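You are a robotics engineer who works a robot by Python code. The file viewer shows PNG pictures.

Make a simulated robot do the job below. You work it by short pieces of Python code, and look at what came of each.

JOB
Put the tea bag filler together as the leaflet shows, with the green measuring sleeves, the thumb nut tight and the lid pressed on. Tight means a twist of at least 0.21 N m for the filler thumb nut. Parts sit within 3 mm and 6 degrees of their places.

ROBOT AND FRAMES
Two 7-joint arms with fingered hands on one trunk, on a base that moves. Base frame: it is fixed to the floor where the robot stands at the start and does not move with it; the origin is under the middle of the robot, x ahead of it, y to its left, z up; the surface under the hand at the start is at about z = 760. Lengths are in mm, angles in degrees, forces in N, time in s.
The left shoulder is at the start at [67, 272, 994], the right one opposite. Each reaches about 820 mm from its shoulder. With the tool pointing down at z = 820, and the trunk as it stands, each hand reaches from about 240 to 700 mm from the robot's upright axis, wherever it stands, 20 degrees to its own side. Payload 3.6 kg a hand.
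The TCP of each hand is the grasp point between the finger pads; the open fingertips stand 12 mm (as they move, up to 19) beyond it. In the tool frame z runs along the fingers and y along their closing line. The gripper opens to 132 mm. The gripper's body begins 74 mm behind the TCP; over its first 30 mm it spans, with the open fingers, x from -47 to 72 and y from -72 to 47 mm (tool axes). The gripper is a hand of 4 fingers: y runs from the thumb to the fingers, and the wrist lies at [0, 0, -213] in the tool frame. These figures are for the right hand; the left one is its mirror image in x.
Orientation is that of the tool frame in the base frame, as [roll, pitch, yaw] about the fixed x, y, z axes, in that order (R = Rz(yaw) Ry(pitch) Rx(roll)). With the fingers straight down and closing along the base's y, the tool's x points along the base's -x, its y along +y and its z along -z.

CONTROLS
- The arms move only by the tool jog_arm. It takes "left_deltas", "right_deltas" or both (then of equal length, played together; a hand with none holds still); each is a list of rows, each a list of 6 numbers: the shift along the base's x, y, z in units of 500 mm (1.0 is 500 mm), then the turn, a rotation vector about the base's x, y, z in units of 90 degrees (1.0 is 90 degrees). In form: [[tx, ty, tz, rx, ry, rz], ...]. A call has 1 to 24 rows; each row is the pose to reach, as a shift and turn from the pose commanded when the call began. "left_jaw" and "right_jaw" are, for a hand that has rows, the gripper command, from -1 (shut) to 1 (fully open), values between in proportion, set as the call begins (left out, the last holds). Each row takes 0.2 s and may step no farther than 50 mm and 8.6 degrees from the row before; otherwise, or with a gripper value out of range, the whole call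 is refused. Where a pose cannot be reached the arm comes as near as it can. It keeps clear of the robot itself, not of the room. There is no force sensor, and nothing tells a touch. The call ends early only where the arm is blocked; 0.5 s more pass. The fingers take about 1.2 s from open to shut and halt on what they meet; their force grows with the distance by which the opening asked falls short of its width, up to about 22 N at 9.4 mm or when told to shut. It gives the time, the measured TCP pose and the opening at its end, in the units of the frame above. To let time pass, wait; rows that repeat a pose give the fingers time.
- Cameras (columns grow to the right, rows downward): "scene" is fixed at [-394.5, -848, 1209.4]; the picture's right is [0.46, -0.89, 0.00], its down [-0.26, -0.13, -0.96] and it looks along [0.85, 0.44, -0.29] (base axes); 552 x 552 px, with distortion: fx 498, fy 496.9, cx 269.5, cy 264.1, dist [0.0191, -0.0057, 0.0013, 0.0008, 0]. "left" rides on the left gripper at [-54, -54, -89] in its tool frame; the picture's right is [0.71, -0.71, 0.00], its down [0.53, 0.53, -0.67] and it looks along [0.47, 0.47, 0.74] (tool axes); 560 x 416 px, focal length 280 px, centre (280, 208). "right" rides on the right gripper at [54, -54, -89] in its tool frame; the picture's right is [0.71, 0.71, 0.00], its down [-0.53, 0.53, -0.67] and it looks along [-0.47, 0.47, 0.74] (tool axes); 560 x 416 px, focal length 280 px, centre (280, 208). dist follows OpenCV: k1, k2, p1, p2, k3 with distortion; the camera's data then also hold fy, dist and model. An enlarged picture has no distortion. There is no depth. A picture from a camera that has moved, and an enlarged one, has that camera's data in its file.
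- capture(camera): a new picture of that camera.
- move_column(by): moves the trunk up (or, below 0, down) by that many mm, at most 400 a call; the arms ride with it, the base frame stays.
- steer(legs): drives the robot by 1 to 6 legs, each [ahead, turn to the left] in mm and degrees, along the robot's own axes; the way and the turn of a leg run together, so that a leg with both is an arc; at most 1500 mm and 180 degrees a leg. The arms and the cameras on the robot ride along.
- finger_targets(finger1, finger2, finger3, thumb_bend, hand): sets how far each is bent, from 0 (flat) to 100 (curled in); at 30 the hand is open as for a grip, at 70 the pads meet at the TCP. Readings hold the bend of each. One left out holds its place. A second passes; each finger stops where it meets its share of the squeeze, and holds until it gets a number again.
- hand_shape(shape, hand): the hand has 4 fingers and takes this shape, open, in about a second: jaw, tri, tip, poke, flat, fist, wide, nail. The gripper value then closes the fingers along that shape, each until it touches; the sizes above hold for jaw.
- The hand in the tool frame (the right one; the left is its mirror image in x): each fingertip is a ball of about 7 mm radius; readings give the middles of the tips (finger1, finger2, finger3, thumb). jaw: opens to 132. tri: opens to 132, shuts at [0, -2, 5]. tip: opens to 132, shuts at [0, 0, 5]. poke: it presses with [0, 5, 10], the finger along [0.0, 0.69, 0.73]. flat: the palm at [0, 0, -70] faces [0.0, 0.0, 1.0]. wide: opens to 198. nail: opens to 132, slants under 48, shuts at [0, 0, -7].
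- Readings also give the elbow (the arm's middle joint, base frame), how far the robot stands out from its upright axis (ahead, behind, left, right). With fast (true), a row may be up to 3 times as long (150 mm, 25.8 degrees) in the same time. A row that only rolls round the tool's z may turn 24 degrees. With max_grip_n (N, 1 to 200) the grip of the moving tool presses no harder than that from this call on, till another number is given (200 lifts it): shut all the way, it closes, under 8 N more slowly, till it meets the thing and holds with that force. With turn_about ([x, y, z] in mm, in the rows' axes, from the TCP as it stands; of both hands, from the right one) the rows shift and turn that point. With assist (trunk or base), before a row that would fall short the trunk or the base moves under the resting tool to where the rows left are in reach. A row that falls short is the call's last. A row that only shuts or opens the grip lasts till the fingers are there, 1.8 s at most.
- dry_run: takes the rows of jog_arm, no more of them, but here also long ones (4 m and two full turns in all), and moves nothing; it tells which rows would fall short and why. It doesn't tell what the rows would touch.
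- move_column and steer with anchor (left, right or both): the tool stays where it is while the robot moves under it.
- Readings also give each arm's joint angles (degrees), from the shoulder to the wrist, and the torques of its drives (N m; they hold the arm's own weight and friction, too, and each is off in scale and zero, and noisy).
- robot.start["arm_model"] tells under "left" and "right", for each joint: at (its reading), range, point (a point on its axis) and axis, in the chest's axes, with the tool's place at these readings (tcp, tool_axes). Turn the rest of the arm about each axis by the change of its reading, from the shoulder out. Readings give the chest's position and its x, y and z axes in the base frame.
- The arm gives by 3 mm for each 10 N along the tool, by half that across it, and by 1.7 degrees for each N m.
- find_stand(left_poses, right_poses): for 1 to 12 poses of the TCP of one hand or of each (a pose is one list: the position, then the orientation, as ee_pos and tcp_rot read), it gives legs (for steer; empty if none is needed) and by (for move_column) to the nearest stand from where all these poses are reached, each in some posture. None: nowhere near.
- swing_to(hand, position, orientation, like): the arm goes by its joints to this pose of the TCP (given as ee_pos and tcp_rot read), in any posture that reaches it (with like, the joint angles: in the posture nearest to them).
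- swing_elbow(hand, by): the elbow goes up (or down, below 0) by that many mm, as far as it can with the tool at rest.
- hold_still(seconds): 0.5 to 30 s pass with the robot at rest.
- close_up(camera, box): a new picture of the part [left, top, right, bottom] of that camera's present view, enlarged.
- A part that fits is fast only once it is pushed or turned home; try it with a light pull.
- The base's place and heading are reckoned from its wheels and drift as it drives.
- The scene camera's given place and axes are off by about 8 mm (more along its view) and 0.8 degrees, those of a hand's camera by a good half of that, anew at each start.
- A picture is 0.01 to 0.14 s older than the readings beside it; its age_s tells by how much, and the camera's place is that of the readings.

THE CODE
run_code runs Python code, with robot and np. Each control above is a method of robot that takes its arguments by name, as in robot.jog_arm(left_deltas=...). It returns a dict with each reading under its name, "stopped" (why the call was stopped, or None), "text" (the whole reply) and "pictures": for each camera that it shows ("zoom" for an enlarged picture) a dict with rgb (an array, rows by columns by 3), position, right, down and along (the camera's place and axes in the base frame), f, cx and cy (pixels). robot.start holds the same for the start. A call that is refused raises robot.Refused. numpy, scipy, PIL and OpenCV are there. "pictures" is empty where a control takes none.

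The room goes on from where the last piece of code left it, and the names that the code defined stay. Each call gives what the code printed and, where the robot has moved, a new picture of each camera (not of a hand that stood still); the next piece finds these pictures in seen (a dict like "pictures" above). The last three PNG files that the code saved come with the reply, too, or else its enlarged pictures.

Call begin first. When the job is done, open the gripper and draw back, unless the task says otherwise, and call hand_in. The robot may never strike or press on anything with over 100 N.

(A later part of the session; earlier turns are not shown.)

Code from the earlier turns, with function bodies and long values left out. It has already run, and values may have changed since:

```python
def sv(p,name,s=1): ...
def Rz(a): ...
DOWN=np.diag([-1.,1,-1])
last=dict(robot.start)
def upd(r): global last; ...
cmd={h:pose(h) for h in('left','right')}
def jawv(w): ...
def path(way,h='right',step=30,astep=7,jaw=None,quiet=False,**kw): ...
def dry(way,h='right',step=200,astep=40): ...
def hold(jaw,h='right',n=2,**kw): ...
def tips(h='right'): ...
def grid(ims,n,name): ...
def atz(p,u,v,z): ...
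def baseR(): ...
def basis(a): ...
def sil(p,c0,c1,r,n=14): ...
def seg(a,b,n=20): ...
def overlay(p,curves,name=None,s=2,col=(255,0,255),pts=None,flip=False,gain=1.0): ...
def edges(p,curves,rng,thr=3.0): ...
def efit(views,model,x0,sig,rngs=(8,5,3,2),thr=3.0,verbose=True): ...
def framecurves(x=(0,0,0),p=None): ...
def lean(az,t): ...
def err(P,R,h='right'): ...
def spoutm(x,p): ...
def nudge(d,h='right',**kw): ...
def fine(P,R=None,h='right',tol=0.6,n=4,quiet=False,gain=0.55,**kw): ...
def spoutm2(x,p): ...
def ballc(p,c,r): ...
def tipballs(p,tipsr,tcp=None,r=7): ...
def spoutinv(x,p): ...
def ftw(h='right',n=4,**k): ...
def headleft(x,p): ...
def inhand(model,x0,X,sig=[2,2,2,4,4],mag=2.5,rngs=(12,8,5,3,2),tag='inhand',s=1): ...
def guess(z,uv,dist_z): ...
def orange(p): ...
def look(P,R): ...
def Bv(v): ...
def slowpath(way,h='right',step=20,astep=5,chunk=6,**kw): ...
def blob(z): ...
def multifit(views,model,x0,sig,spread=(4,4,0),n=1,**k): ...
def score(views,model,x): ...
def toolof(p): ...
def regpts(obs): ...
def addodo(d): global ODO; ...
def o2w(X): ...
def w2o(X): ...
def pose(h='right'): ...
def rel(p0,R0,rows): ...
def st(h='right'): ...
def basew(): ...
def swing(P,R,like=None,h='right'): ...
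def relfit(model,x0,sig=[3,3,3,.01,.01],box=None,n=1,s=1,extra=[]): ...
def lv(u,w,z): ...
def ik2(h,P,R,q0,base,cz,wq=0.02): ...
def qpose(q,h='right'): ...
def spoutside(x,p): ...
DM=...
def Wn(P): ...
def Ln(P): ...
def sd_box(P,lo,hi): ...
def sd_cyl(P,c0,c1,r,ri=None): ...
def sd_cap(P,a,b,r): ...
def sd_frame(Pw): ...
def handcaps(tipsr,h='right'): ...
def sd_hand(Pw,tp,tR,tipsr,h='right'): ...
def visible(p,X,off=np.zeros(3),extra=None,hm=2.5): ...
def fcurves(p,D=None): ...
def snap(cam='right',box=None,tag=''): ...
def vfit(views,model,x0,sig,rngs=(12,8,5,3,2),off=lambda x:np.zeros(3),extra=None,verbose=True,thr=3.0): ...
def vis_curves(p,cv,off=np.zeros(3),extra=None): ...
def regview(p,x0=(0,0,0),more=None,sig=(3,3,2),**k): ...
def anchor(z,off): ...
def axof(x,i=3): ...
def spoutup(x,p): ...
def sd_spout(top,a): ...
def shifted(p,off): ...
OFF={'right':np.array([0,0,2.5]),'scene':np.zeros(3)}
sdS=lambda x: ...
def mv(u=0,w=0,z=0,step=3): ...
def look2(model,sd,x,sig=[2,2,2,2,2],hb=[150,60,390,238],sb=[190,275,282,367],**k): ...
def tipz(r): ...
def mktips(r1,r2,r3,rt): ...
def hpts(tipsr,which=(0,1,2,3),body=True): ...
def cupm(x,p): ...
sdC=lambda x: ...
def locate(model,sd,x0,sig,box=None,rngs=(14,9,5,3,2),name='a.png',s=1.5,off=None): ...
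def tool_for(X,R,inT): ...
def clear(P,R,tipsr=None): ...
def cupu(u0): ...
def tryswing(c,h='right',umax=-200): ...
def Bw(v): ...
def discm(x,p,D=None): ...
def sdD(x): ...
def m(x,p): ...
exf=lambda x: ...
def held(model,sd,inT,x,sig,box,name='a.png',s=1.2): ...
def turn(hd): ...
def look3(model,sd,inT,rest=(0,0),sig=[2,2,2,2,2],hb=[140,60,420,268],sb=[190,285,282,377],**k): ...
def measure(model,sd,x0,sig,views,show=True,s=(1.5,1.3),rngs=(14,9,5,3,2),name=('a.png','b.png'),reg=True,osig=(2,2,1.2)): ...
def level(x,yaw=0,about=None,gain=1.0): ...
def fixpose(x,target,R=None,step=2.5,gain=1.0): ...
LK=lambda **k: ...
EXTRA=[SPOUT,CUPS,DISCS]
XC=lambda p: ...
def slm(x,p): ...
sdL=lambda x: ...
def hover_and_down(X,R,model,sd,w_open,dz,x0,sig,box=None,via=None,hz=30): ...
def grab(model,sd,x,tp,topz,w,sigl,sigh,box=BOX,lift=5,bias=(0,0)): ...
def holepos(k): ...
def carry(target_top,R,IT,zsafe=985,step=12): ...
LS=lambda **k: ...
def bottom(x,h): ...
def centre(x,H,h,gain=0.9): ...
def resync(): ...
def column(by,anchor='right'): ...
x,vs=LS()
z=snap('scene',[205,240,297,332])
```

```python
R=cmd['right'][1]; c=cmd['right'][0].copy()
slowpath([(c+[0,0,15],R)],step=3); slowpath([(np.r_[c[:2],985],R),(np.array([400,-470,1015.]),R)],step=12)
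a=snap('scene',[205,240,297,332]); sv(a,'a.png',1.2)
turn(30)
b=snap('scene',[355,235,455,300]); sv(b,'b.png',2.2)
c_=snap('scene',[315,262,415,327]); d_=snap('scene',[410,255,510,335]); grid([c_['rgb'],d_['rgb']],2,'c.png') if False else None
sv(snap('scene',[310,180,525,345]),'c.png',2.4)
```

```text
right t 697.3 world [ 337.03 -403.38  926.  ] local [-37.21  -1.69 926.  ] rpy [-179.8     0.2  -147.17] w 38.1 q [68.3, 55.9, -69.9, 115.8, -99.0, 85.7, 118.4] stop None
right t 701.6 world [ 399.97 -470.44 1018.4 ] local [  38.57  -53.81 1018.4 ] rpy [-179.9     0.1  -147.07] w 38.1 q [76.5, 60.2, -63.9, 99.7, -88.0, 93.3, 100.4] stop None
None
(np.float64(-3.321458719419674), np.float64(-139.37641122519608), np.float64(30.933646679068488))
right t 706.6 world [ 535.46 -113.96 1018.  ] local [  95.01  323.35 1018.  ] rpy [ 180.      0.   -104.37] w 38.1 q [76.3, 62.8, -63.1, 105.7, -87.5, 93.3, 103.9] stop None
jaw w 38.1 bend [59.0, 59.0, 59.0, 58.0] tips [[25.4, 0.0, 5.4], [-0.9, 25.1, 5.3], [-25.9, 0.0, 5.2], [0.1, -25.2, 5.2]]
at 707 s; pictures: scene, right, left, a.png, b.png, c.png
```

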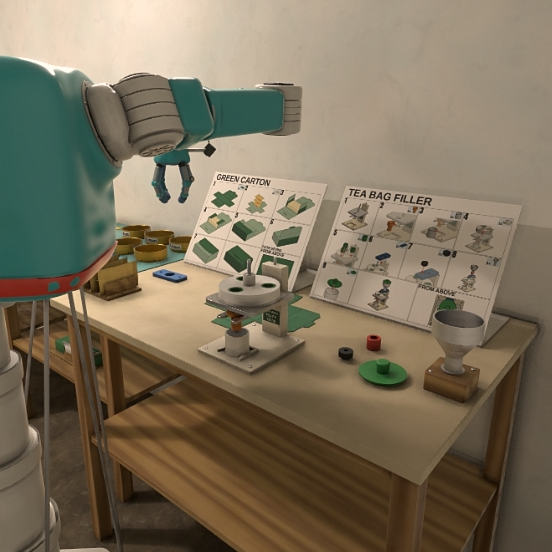

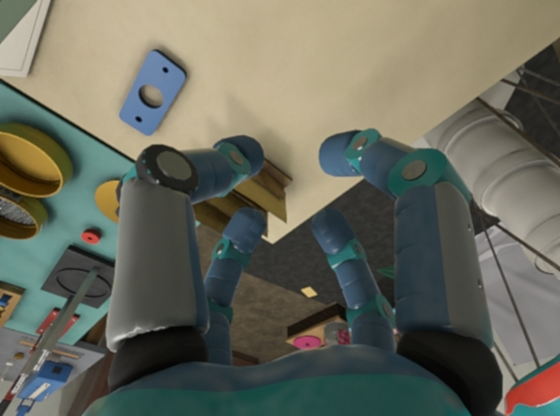

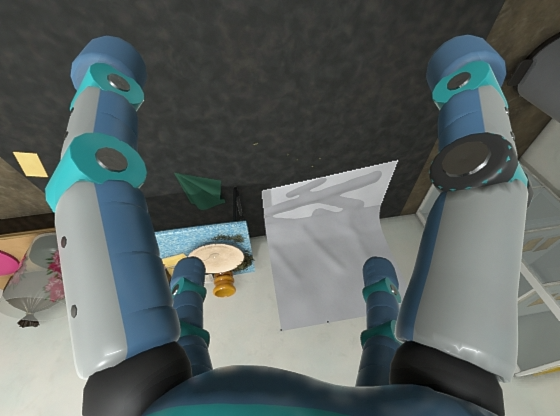

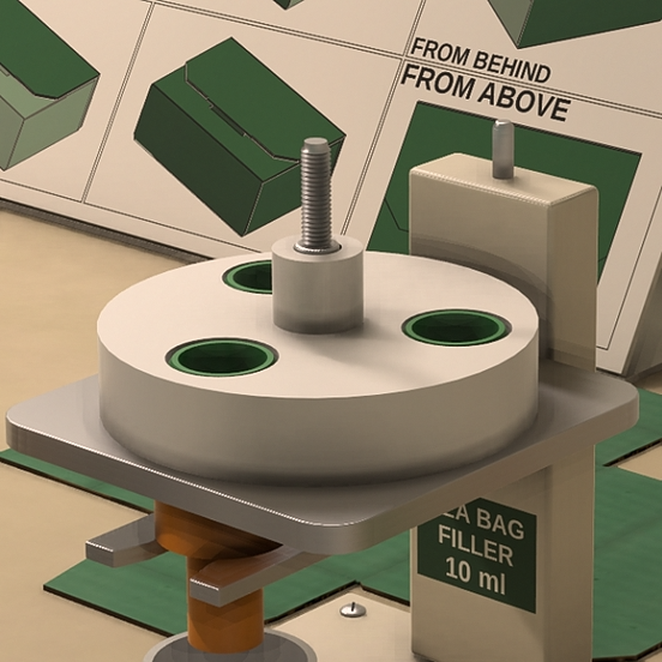

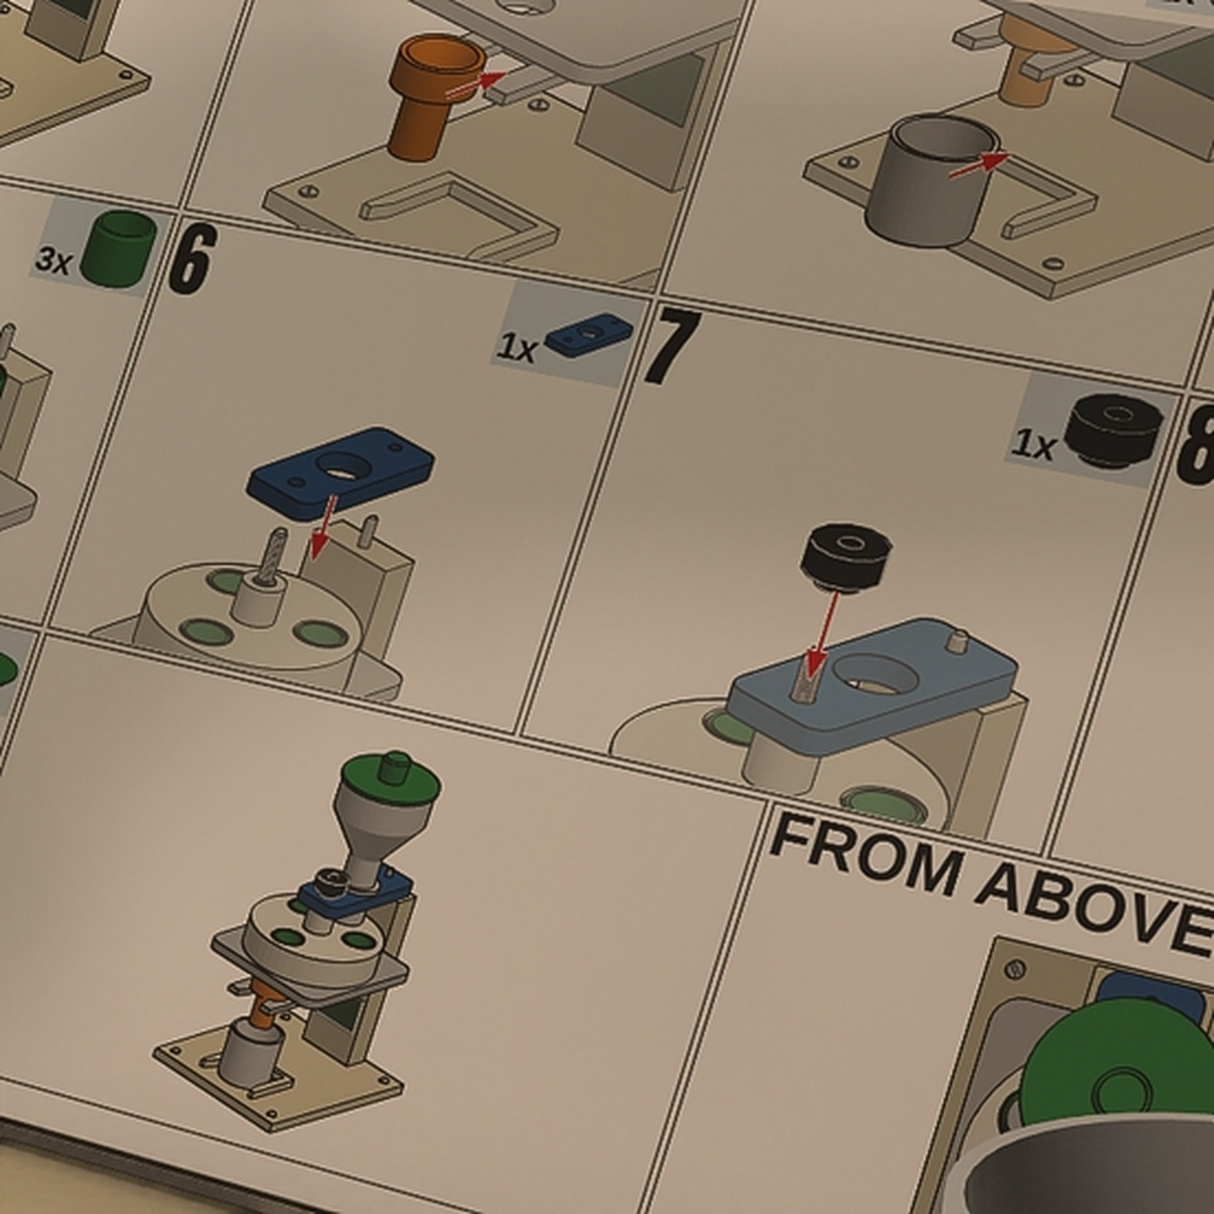

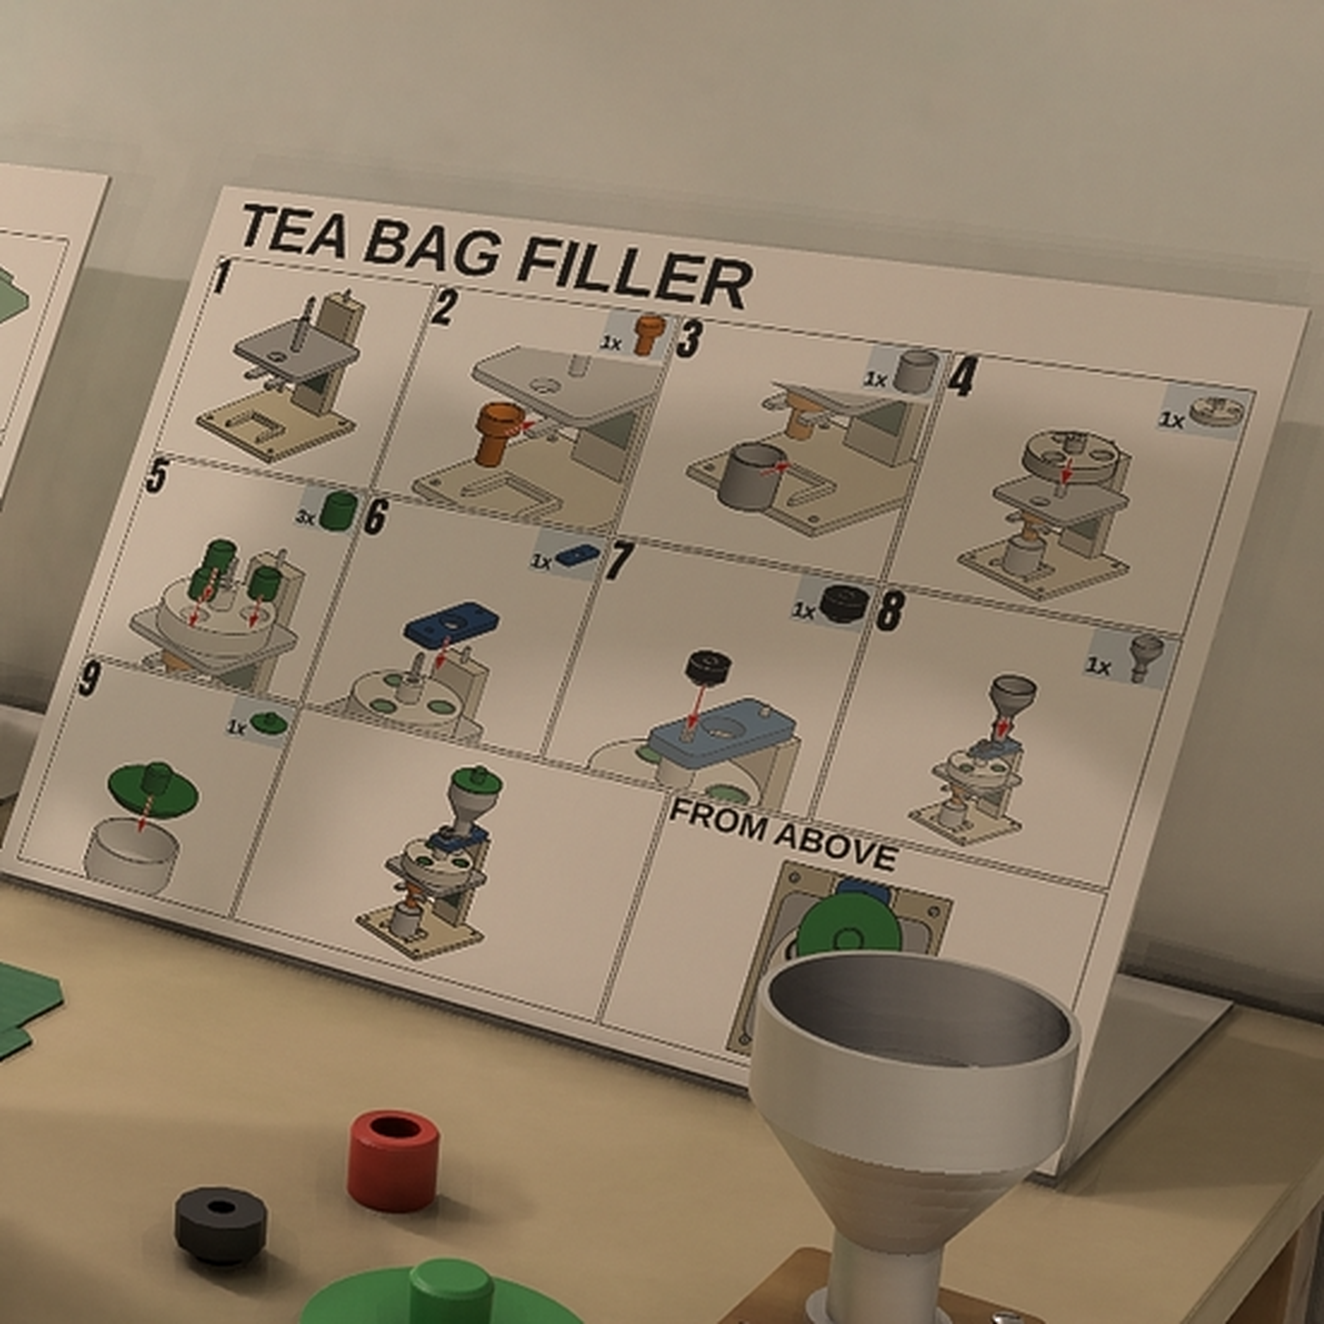

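```python
print(last['text'][-1500:])
Bc=np.array([650,5,770.])
Rg=Rz(75)@DOWN
dry([(Bc+[-25,55,130],Rg)])
for yaw in (35,80,125):
    dry([(Bc+[0,0,60],Rz(yaw)@DOWN),(Bc+[0,0,0],Rz(yaw)@DOWN)])
```

```text
t: 706.6
left_ee_pos: [-127.6, 341.4, 856.8]
left_tcp_rot: [-179.1, -12.4, -149.2]
left_width: 132.1
left_shape: jaw
left_bend: [30.0, 30.0, 30.0, 30.0]
left_fingertips: [[-72.9, 0.4, 4.8], [0.7, 73.4, 5.1], [73.2, -0.4, 4.8], [-0.1, -72.9, 4.7]]
left_joint angles: [-9.0, 118.5, -44.5, 136.9, -98.7, 40.5, -54.2]
left_joint torques: [2.67, 9.12, 1.77, 0.54, 0.09, 0.08, -0.06]
left_elbow: [-257.9, 370.3, 1316.7]
right_ee_pos: [530.7, -119.1, 1018.0]
right_tcp_rot: [180.0, 0.0, -104.4]
right_width: 38.1
right_shape: jaw
right_bend: [59.0, 59.0, 59.0, 58.0]
right_fingertips: [[25.4, 0.0, 5.4], [-0.9, 25.1, 5.3], [-25.9, 0.0, 5.2], [0.1, -25.2, 5.2]]
right_joint angles: [76.3, 62.8, -63.1, 105.7, -87.5, 93.3, 103.9]
right_joint torques: [12.29, 4.96, 5.32, -0.01, -0.08, 0.01, 0.1]
right_elbow: [476.6, -416.2, 1218.5]
trunk travel left (down, up): [-466.0, 209.0]
robot x, y, heading: [-8.1, -144.2, 30.9]
stands out: [526.0, 256.0, 639.0, 553.0]
chest position: [15.5, -129.3, 1190.9]
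chest axes: [[0.8581, 0.5122, -0.0375], [-0.5125, 0.8587, 0.0007], [0.0326, 0.0186, 0.9993]]
right hand would fall short: row 2 (row 2: the arm is stretched; short by 14.0 mm and 0.0 degrees; the last pose is in reach with the trunk moved by -100.0 mm; with assist the robot looks for a place from which the rows are in reach)
right fingertips at the last pose, as now bent (base frame): [[613.0, 32.0, 895.0], [595.0, 62.0, 894.0], [626.0, 81.0, 895.0], [644.0, 49.0, 895.0]]
right hand would fall short: row 2, 3 (row 2: the arm is stretched; short by 15.0 mm and 2.0 degrees; the last pose is in reach with the trunk moved by -100.0 mm; with assist the robot looks for a place from which the rows are in reach)
right fingertips at the last pose, as now bent (base frame): [[624.0, -14.0, 765.0], [630.0, 21.0, 764.0], [666.0, 16.0, 765.0], [659.0, -20.0, 765.0]]
right hand would fall short: row 2, 3 (row 2: the arm is stretched; short by 14.0 mm and 0.0 degrees; the last pose is in reach with the trunk moved by -100.0 mm; with assist the robot looks for a place from which the rows are in reach)
right fingertips at the last pose, as now bent (base frame): [[640.0, -24.0, 765.0], [620.0, 5.0, 764.0], [649.0, 26.0, 765.0], [669.0, -4.0, 765.0]]
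right hand would fall short: row 2, 3 (row 2: the arm is stretched; short by 14.0 mm and 3.0 degrees; the last pose is in reach with the trunk moved by -100.0 mm; with assist the robot looks for a place from which the rows are in reach)
right fingertips at the last pose, as now bent (base frame): [[659.0, -20.0, 765.0], [624.0, -14.0, 764.0], [630.0, 22.0, 765.0], [665.0, 15.0, 765.0]]
at 707 s; pictures: scene
```

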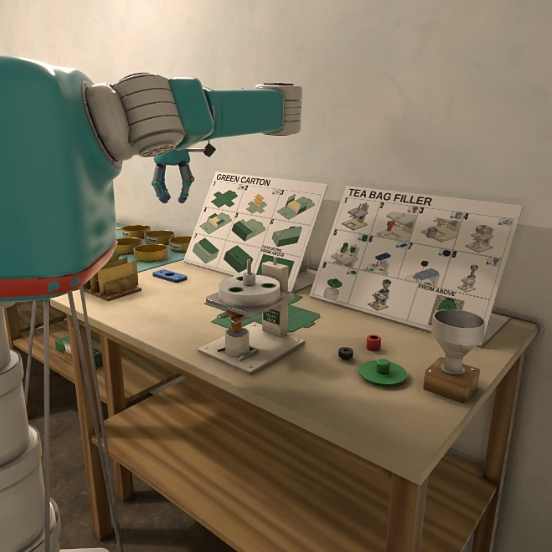

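```python
column(-90,anchor=None); st(); st('left')
Rg=Rz(75)@DOWN
r=dry([(np.array([630,30,900.]),Rg)])
for yaw in (35,125):
    dry([(Bc+[0,0,60],Rz(yaw)@DOWN),(Bc+[0,0,0],Rz(yaw)@DOWN)])
```

```text
column None [19.0, -126.2, 1103.0]
right t 708.8 world [ 535.06 -113.26  928.7 ] local [ 94.47 323.95 928.7 ] rpy [ 180.      0.   -104.37] w 38.1 q [73.9, 62.2, -57.4, 106.8, -89.6, 96.6, 104.8] stop None
left t 708.8 world [-123.11  345.35  767.4 ] local [-646.29  631.83  767.4 ] rpy [-178.8   -12.4  -149.17] w 132.1 q [-7.6, 119.4, -45.9, 137.4, -99.3, 38.6, -53.8] stop None
every row is in reach
right fingertips at the last pose, as now bent (base frame): [[617.0, 1.0, 895.0], [600.0, 31.0, 895.0], [630.0, 50.0, 895.0], [648.0, 18.0, 895.0]]
every row is in reach
right fingertips at the last pose, as now bent (base frame): [[623.0, -14.0, 765.0], [629.0, 20.0, 765.0], [665.0, 15.0, 765.0], [658.0, -21.0, 765.0]]
every row is in reach
right fingertips at the last pose, as now bent (base frame): [[658.0, -21.0, 765.0], [623.0, -14.0, 765.0], [629.0, 21.0, 765.0], [664.0, 14.0, 765.0]]
at 709 s; pictures: scene, right, left
```

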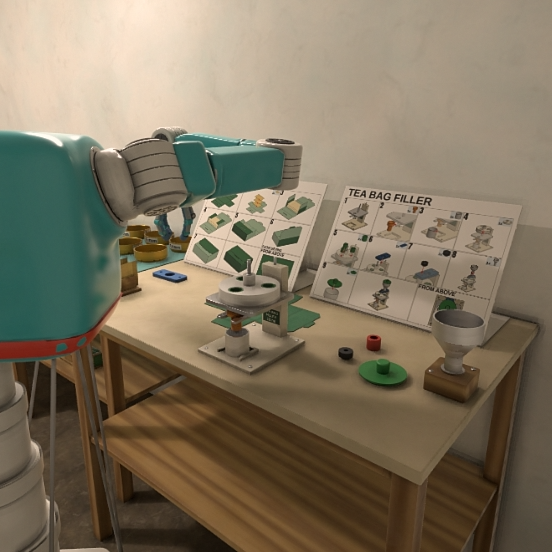

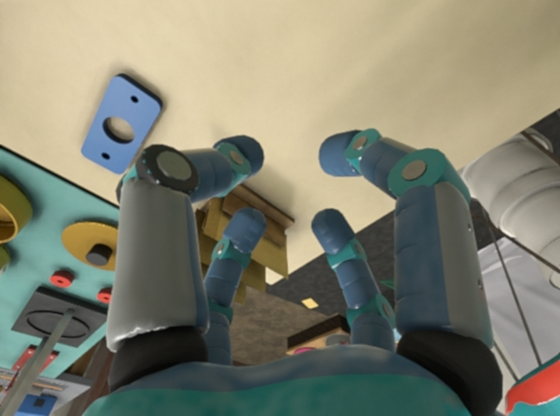

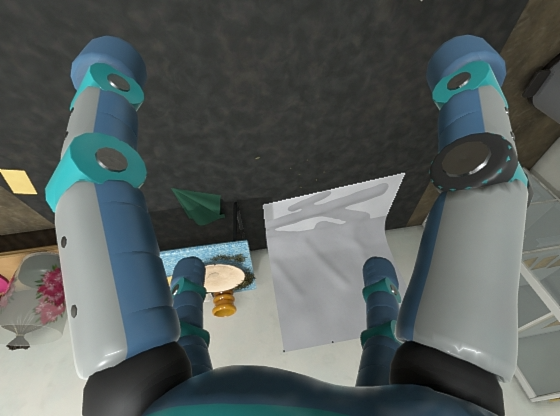

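```python
Rb=Rz(125)@DOWN
slowpath([(np.array([600,0,900.]),Rb),(np.array([610,10,860.]),Rb)],step=12,jaw=jawv(90)); print(last['right_elbow'])
zb1=snap('right',[170,0,390,163]); sv(zb1,'a.png',2)
slowpath([(Bc+[0,0,55],Rb)],step=8); print(last['right_elbow'])
zb2=snap('right',[160,30,400,208]); sv(zb2,'b.png',2)
```

```text
right t 713.8 world [608.39   9.98 860.2 ] local [139.86 459.99 860.2 ] rpy [180.    -0.2  -54.97] w 88.7 q [80.0, 36.4, -66.1, 64.9, -97.8, 89.9, 39.1] stop None
[477.8, -273.0, 1084.6]
right t 716.3 world [649.79   4.11 822.9 ] local [181.57 463.07 822.9 ] rpy [179.6   -0.1  -55.27] w 88.7 q [79.2, 31.7, -67.2, 49.1, -98.5, 85.8, 28.1] stop None
[470.6, -251.5, 1074.1]
at 716 s; pictures: scene, right, a.png, b.png
```

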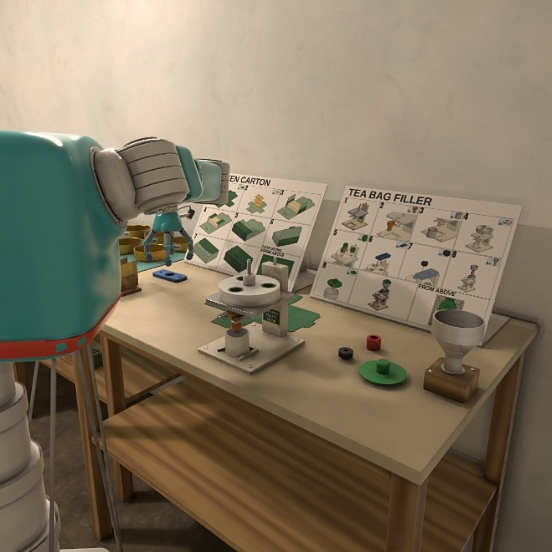

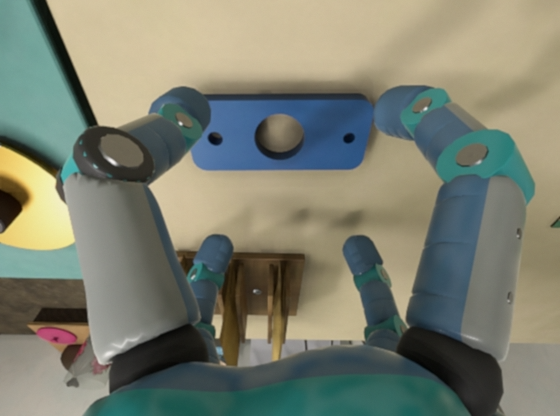

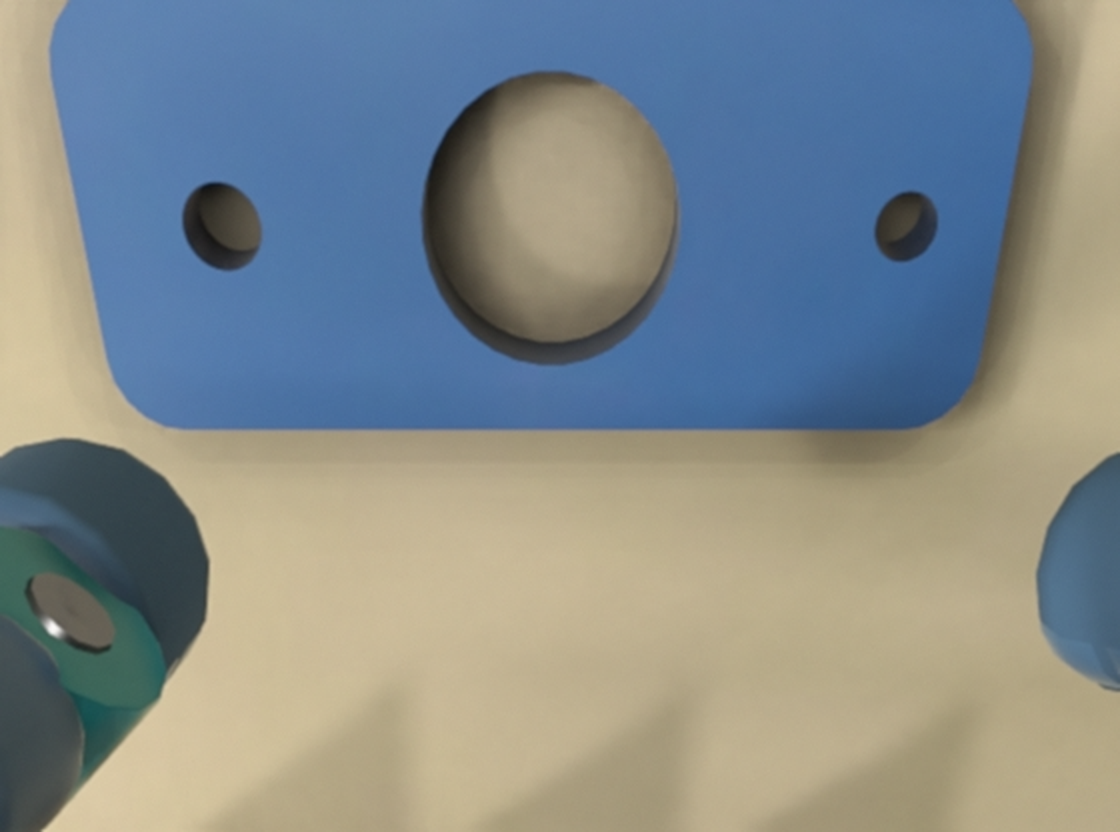

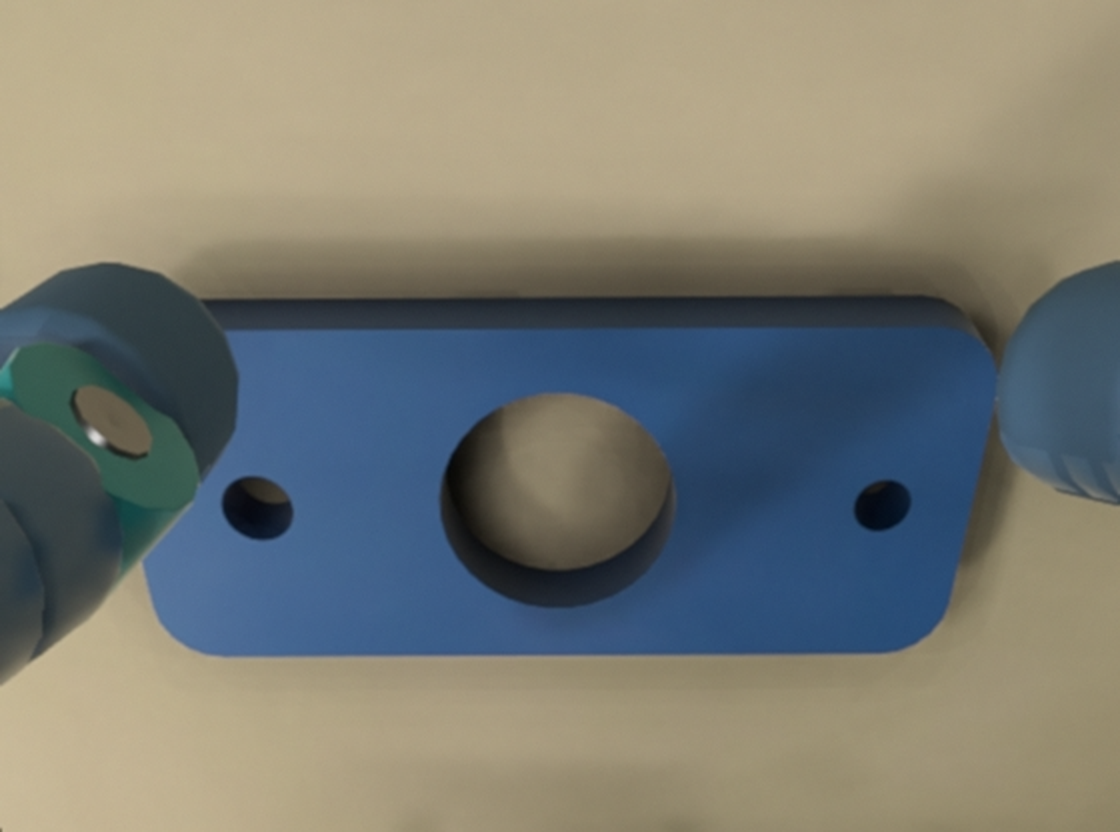

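```python
for nm,uv in dict(post=(257,508),mid=(558,499),pin=(882,505),n=(560,328),f=(560,655),e1=(980,500),e0=(147,580)).items():
    print(nm,atz(zb2,uv[0]/2,uv[1]/2,769))
```

```text
post [656.81  45.21 769.  ]
mid [651.52   8.55 769.  ]
pin [643.75 -30.52 769.  ]
n [672.07   4.68 769.  ]
f [628.89  12.3  769.  ]
e1 [642.33 -42.36 769.  ]
e0 [649.55  62.41 769.  ]
at 716 s; pictures: none, as the robot has not moved
```

```python
BD=dict(dm=37,dp=76.4,r0=4.3,rp=3.4,rm=14.4,u0=-15,u1=88,hw=22,rc=8,t=10)
def brR(x):
    a=axof(x); e1=np.array([np.cos(np.radians(x[5])),np.sin(np.radians(x[5])),0]); e1-=a*(e1@a); e1/=np.linalg.norm(e1); return np.c_[e1,np.cross(a,e1),a]
def brcurves(D,z):
    hw,rc,u0,u1=D['hw'],D['rc'],D['u0'],D['u1']; C=[]
    for s in(-1,1): C.append(np.linspace([u0+rc,s*hw,z],[u1-rc,s*hw,z],40))
    for u in(u0,u1): C.append(np.linspace([u,-hw+rc,z],[u,hw-rc,z],16))
    for cu,cw,a0 in((u1-rc,hw-rc,0),(u0+rc,hw-rc,90),(u0+rc,-hw+rc,180),(u1-rc,-hw+rc,270)):
        t=np.radians(np.linspace(a0+8,a0+82,7)); C.append(np.c_[cu+rc*np.cos(t),cw+rc*np.sin(t),np.full(7,z)])
    for u,r,n in((0,D['r0'],24),(D['dm'],D['rm'],50),(D['dp'],D['rp'],24)):
        t=np.radians(np.linspace(0,360-360/n,n)); C.append(np.c_[u+r*np.cos(t),r*np.sin(t),np.full(n,z)])
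    return C
def brm(x,p=None,D=None):
    D=D or BD; R=brR(x); return [c@R.T+x[:3] for c in brcurves(D,0)+brcurves(D,-D['t'])]
def sdB(x,D=None):
    D=D or BD; R=brR(x); c=np.array(x[:3])
    def f(P):
        Q=(P-c)@R; rc=D['rc']; cu=(D['u0']+D['u1'])/2; hu=(D['u1']-D['u0'])/2
        d=np.stack([np.abs(Q[...,0]-cu)-hu+rc,np.abs(Q[...,1])-D['hw']+rc],-1); s=np.linalg.norm(np.maximum(d,0),axis=-1)+np.minimum(d.max(-1),0)-rc
        for u,r in((0,D['r0']),(D['dm'],D['rm']),(D['dp'],D['rp'])): s=np.maximum(s,r-np.hypot(Q[...,0]-u,Q[...,1]))
        return np.maximum(s,np.abs(Q[...,2]+D['t']/2)-D['t']/2)
    return f
keys=['dm','r0','rp','rm','u0','u1','hw','rc','t']
def DD(y): D=dict(BD); D.update(zip(keys,y[9:])); return D
def mm(y,p): 
    o=y[6:9] if p is zb1 else 0
    return [c+o for c in brm(y[:6],p,DD(y))]
y0=np.r_[656.8,45.2,769,0,0,-99.8,0,0,0,[BD[k] for k in keys]]
y=vfit([zb2],mm,y0,[3,3,3,.3,.3,2,2,2,2]+[2]*9,rngs=(14,9,5,3,2),extra=lambda y:[sdB(y[:6],DD(y))])
d1=vfit([zb1],lambda o,p:[c+o for c in brm(y[:6],p,DD(y))],np.zeros(3),[3,3,3],rngs=(20,14,9,5,3,2),extra=lambda o:[sdB(np.r_[y[:3]+o,y[3:6]],DD(y))])
print(DD(y))
grid([overlay(zb2,vis_curves(zb2,mm(y,zb2),extra=[sdB(y[:6],DD(y))]),s=1.5),overlay(zb1,vis_curves(zb1,[c+d1 for c in brm(y[:6],None,DD(y))],extra=[sdB(np.r_[y[:3]+d1,y[3:6]],DD(y))]),s=1.5)],2,'a.png')
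```

```text
vfit [657.22  44.88 769.96  -0.05  -0.01 -99.8   -0.     0.    -0.    36.78   4.28   3.31  14.34 -15.69  87.31  21.79   8.19   9.37] inl 257/259 med 0.24
vfit [-0.24 -1.07  0.57] inl 235/242 med 0.25
{'dm': np.float64(36.7759298842425), 'dp': 76.4, 'r0': np.float64(4.275519188774337), 'rp': np.float64(3.3072619003079797), 'rm': np.float64(14.339942950420244), 'u0': np.float64(-15.68868670892025), 'u1': np.float64(87.3083144452833), 'hw': np.float64(21.7893516622347), 'rc': np.float64(8.186320236389244), 't': np.float64(9.373047339733509)}
at 716 s; pictures: a.png
```

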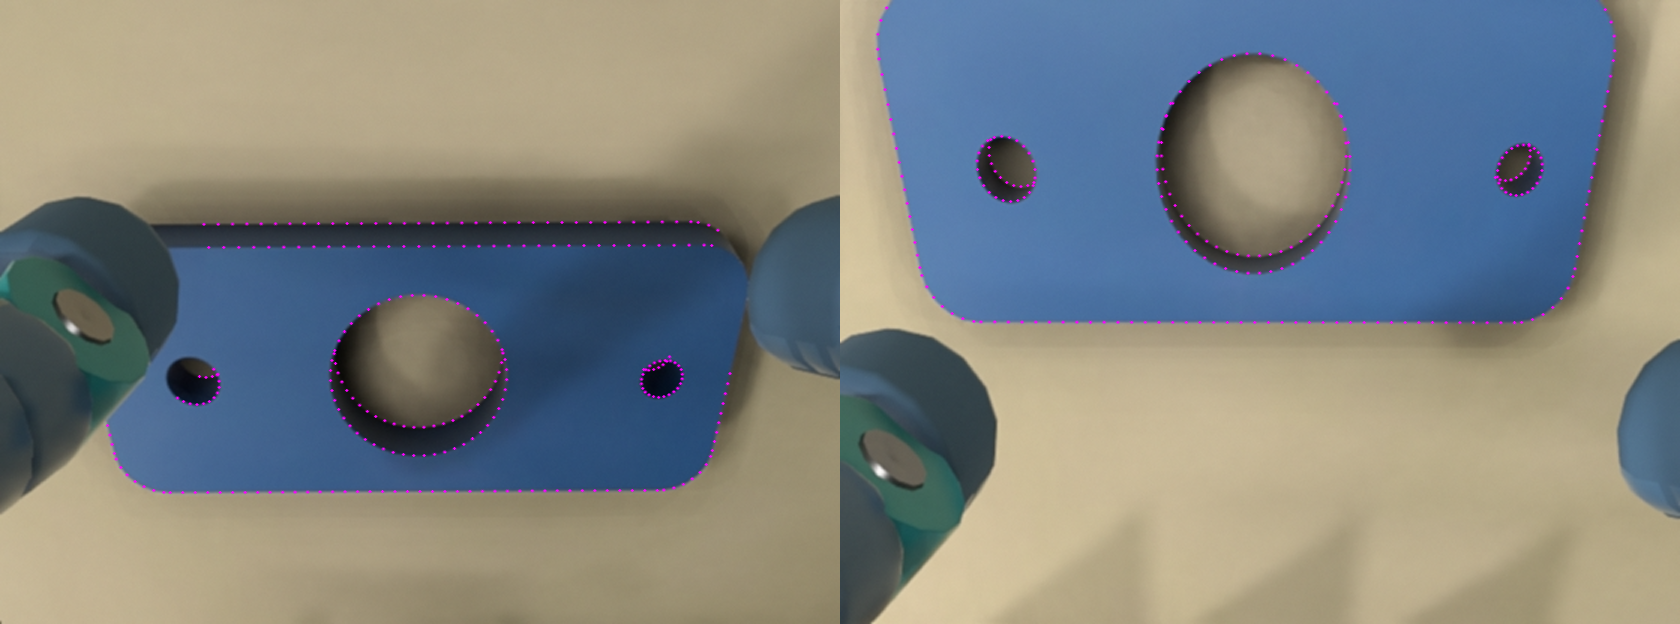

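```python
BD=DD(y); BD={k:float(v) for k,v in BD.items()}; BD['t']=9.6; tips()
xb=y[:6].copy(); BB=[130,60,430,283]
def locB(x,sig=[2,2,2,.2,.2,1.5],name='a.png',rngs=(14,9,5,3,2),inT=None,s=1.5):
    z=snap('right',BB); zs=shifted(z,OFF['right']); tp,tR=toolof(zs); x0=np.array(x,float)
    if inT is not None:
        x0[:3]=tp+tR@inT[0]; Rr=tR@inT[1]; x0[3:5]=Rr[:2,2]/Rr[2,2]*57.3; x0[5]=np.degrees(np.arctan2(Rr[1,0],Rr[0,0]))
    x=vfit([zs],brm,x0,sig,rngs=rngs,extra=lambda x:[sdB(x)]+EXTRA); Rr=brR(x)
    c=x[:3]+Rr@[36,0,0]; it=(tR.T@(x[:3]-tp),tR.T@Rr)
    print('  centre in tool',tR.T@(c-tp),'axis in tool',it[1][:2,2]*57.3,'dir in tool',np.degrees(np.arctan2(it[1][1,0],it[1][0,0])))
    im=overlay(zs,vis_curves(zs,brm(x),extra=[sdB(x)]+EXTRA),name,s=s) if name else None
    return x,c,tp,it
xb[:3]-=OFF['right']
Rb=Rz(xb[5]+180+45)@DOWN
c=xb[:3]+brR(xb)@[36,0,0]; print(c)
slowpath([(c+[0,0,22],Rb)],step=6,jaw=jawv(84)); tips()
xb,c,tp,it=locB(xb)
```

```text
jaw w 88.7 bend [43.0, 43.0, 43.0, 44.0] tips [[51.5, -0.6, 5.2], [0.5, 50.9, 5.6], [-51.8, -0.5, 5.5], [0.2, -50.2, 4.3]]
[652.25   9.64 769.02]
right t 718.0 world [650.19   9.11 791.6 ] local [180.89 468.04 791.6 ] rpy [179.5   -0.2  -54.87] w 84.3 q [77.8, 27.5, -68.3, 42.3, -99.3, 82.5, 24.7] stop None
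jaw w 84.3 bend [45.0, 45.0, 45.0, 45.0] tips [[47.1, -0.4, 5.1], [0.0, 48.6, 5.2], [-48.3, 1.2, 4.3], [0.5, -48.8, 4.9]]
Traceback (most recent call last):
  File "code137", line 7, in locB
    x=vfit([zs],brm,x0,sig,rngs=rngs,extra=lambda x:[sdB(x)]+EXTRA); Rr=brR(x)
  File "code68", line 57, in vfit
    if it in(0,2): V=[visible(p,np.vstack(model(x,p)),off(x),extra(x) if extra else None) for p in views]
                      ~~~~~~~^^^^^^^^^^^^^^^^^^^^^^^^^^^^^^^^^^^^^^^^^^^^^^^^^^^^^^^^^^^^
  File "code68", line 34, in visible
    for f in (EXTRA if extra is None else extra): v&=f(P-off).min(1)>-0.35
                                                     ~^^^^^^^
  File "code95", line 9, in <lambda>
    c=np.array(x[:3]);a=axof(x); return lambda P:np.minimum(sd_cyl(P,c,c-DD['th']*a,DD['R']),sd_cyl(P,c,c+DD['hh']*a,DD['hub']))
                                                                         ~~^^^^^^
TypeError: 'function' object is not subscriptable
at 718 s; pictures: scene, right, 891_zoom.png
```

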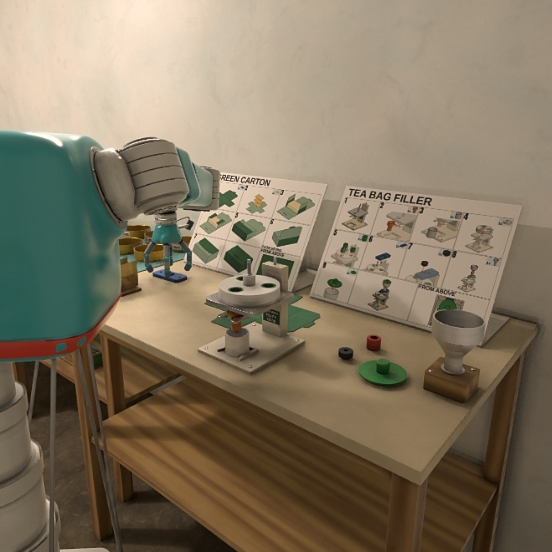

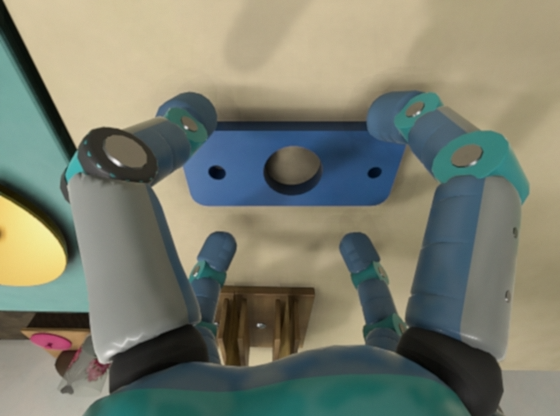

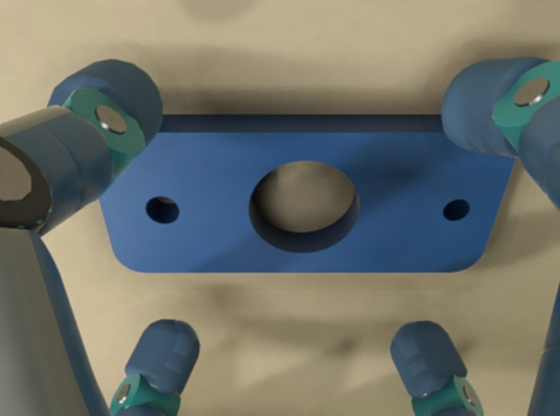

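```python
DD=dict(R=58.05,hr=14.35,ring=37.0,hub=12.,hh=20.,bore=6.3,th=23.8); print(DM)
xb,c,tp,it=locB(xb)
```

```text
{'pf': -63.3, 'pb': 66.0, 'pw': 62.0, 'pt': 870.5, 'pu': 862.7, 'hu': -37.5, 'hr': 12.0, 'ft': 845.5, 'fb': 841.2, 'fu': -64.0, 'fo': 23.5, 'fi': 10.5, 'fi0': 13.3, 'sh': 914.8, 'top': 943.0, 'pr': 6.0, 'tr': 3.8, 'pinu': 76.4, 'pint': 931.4, 'cf': 66.2, 'cb': 87.0, 'cw': 25.3, 'ct': 915.5, 'gt': 772.4, 'gu': -60.2, 'go': 30.5, 'gi': 23.6, 'gb': -14.0, 'bt': 766.3, 'bf': -74.5, 'bb': 89.5, 'bw': 69.3}
vfit [657.8   44.09 769.87  -0.11  -0.04 -99.76] inl 250/251 med 0.23
  centre in tool [ 1.04  0.87 20.55] axis in tool [0.13 0.61] dir in tool 44.96094881933737
at 718 s; pictures: a.png
```

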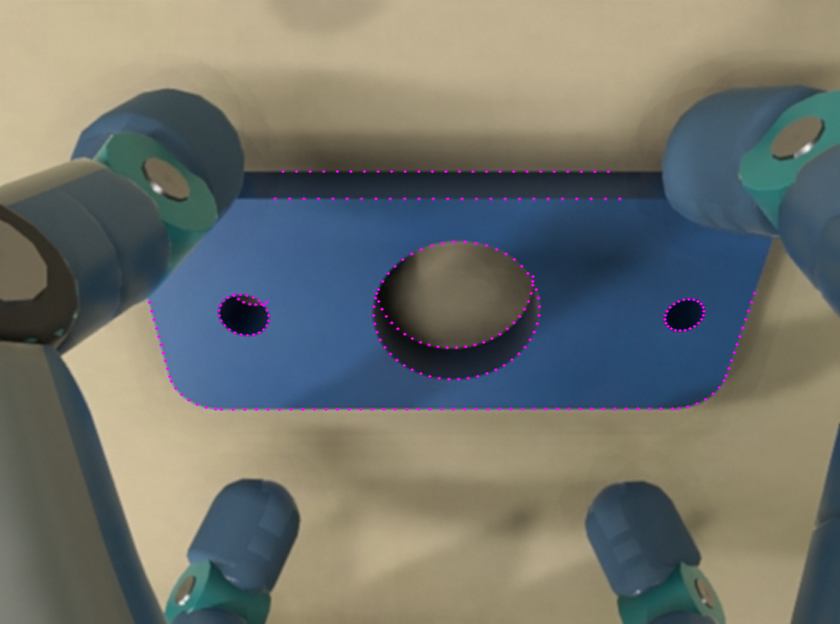

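```python
def leveltool(Rdes):
    Rm=pose()[1]; P,R=cmd['right']; path([(P,Rdes@Rm.T@R)],quiet=True)
leveltool(Rb); st()
xb,c,tp,it=locB(xb,name=None)
nudge((c-tp)*[1,1,0]+[0,0,c[2]-tp[2]+6],step=3); xb,c,tp,it=locB(xb,name=None)
nudge((c-tp)*[1,1,0]+[0,0,c[2]-tp[2]+2.5],step=1); xb,c,tp,it=locB(xb); st(); print(last['right_joint torques'])
sv(snap('scene',[135,235,205,295]),'b.png',1.3)
```

```text
right t 719.2 world [650.39   8.81 791.7 ] local [181.15 467.79 791.7 ] rpy [179.8    0.2  -55.07] w 84.3 q [77.6, 27.9, -68.2, 43.0, -99.2, 82.2, 25.0] stop None
vfit [658.8   43.69 769.6   -0.1   -0.06 -99.74] inl 250/251 med 0.24
  centre in tool [ 0.75  0.61 20.57] axis in tool [-0.16  0.37] dir in tool 44.820074817168624
vfit [657.96  44.23 769.54  -0.02  -0.1  -99.87] inl 238/241 med 0.25
  centre in tool [0.97 0.08 5.81] axis in tool [-0.05  0.31] dir in tool 44.99792896075685
vfit [657.79  43.88 770.49   0.05  -0.12 -99.82] inl 235/244 med 0.24
  centre in tool [-0.31  0.35  2.92] axis in tool [0.02 0.33] dir in tool 44.99741737698362
right t 721.4 world [651.79   7.91 773.8 ] local [182.71 467.2  773.8 ] rpy [179.7    0.1  -54.97] w 84.3 q [76.5, 26.5, -68.7, 40.6, -99.6, 80.4, 23.7] stop None
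[16.15, 4.49, 3.48, 0.49, -0.02, -0.06, 0.03]
at 721 s; pictures: scene, right, a.png, b.png
```

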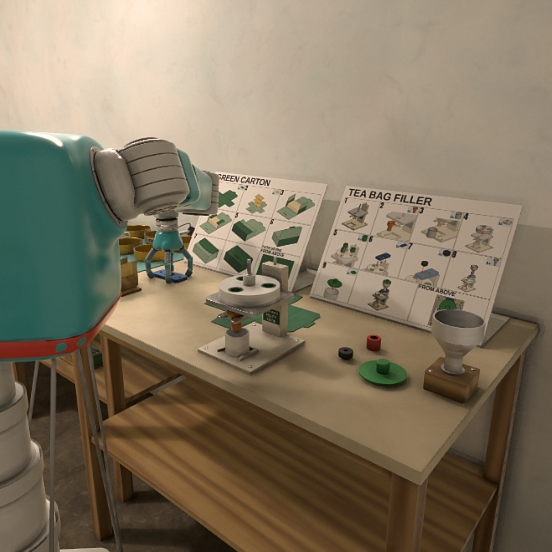

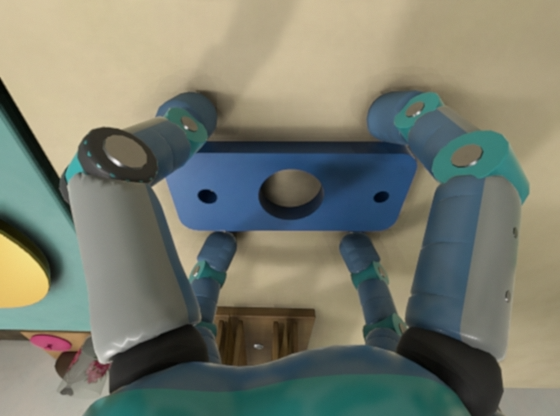

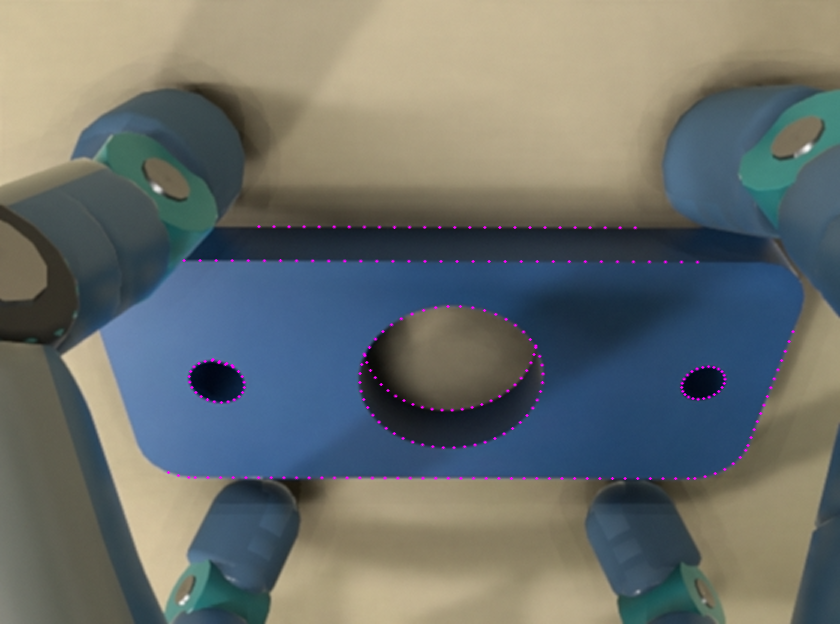

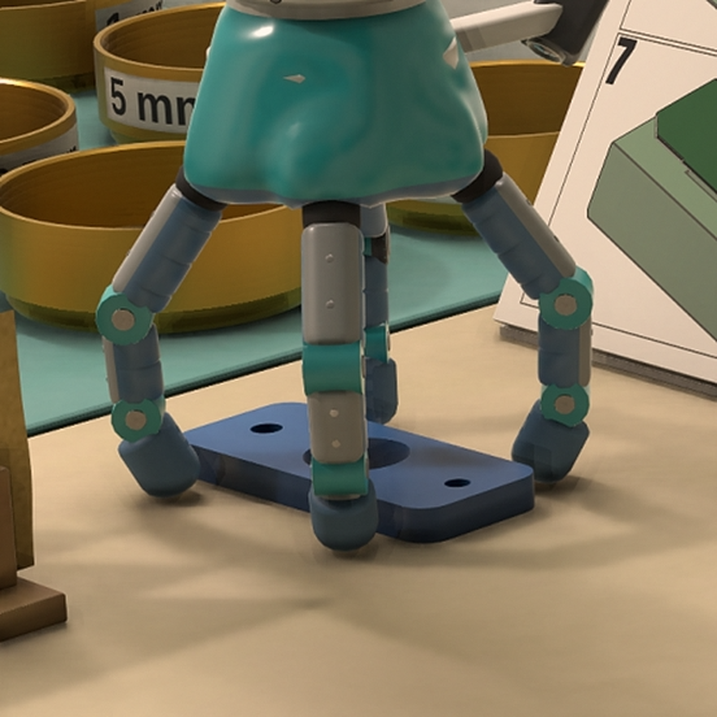

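```python
nudge([0,0,-0.9],step=1); xb,c,tp,it=locB(xb,name=None); print(last['right_joint torques'])
hold(jawv(75)); upd(robot.hold_still(seconds=0.5)); tips(); xb,c,tp,it=locB(xb,name=None)
hold(jawv(64)); upd(robot.hold_still(seconds=0.7)); tips(); xb,c,tp,it=locB(xb,sig=[2,2,2,2,2,2]); st()
sv(snap('scene',[135,235,205,295]),'b.png',1.3)
```

```text
vfit [657.74  43.84 770.48   0.04  -0.12 -99.83] inl 238/246 med 0.24
  centre in tool [-0.09  0.14  2.6 ] axis in tool [0.01 0.3 ] dir in tool 45.02597177734732
[14.86, 5.27, 2.95, 0.65, -0.07, -0.05, 0.12]
jaw w 72.8 bend [47.0, 49.0, 49.0, 48.0] tips [[45.2, -0.3, 4.3], [-0.5, 42.2, 5.7], [-41.4, -0.3, 5.5], [-0.2, -42.6, 5.3]]
vfit [ 658.22   43.74  770.63    0.05   -0.12 -100.71] inl 215/222 med 0.24
  centre in tool [-1.56 -0.77  2.44] axis in tool [0.2  0.27] dir in tool 45.770861081077726
jaw w 63.5 bend [50.0, 52.0, 52.0, 50.0] tips [[39.5, 0.5, 5.5], [-0.1, 37.0, 4.4], [-37.5, 0.0, 4.5], [0.6, -37.6, 4.1]]
vfit [657.55  43.35 770.78  -0.09  -0.12 -99.63] inl 186/192 med 0.24
  centre in tool [-0.45 -0.66  2.25] axis in tool [-0.    0.41] dir in tool 44.73695202158073
right t 725.3 world [650.79   7.91 772.  ] local [181.73 466.99 772.  ] rpy [179.7    0.   -54.87] w 63.5 q [76.4, 26.6, -68.7, 40.8, -99.7, 80.4, 23.9] stop None
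at 725 s; pictures: scene, right, a.png, b.png
```

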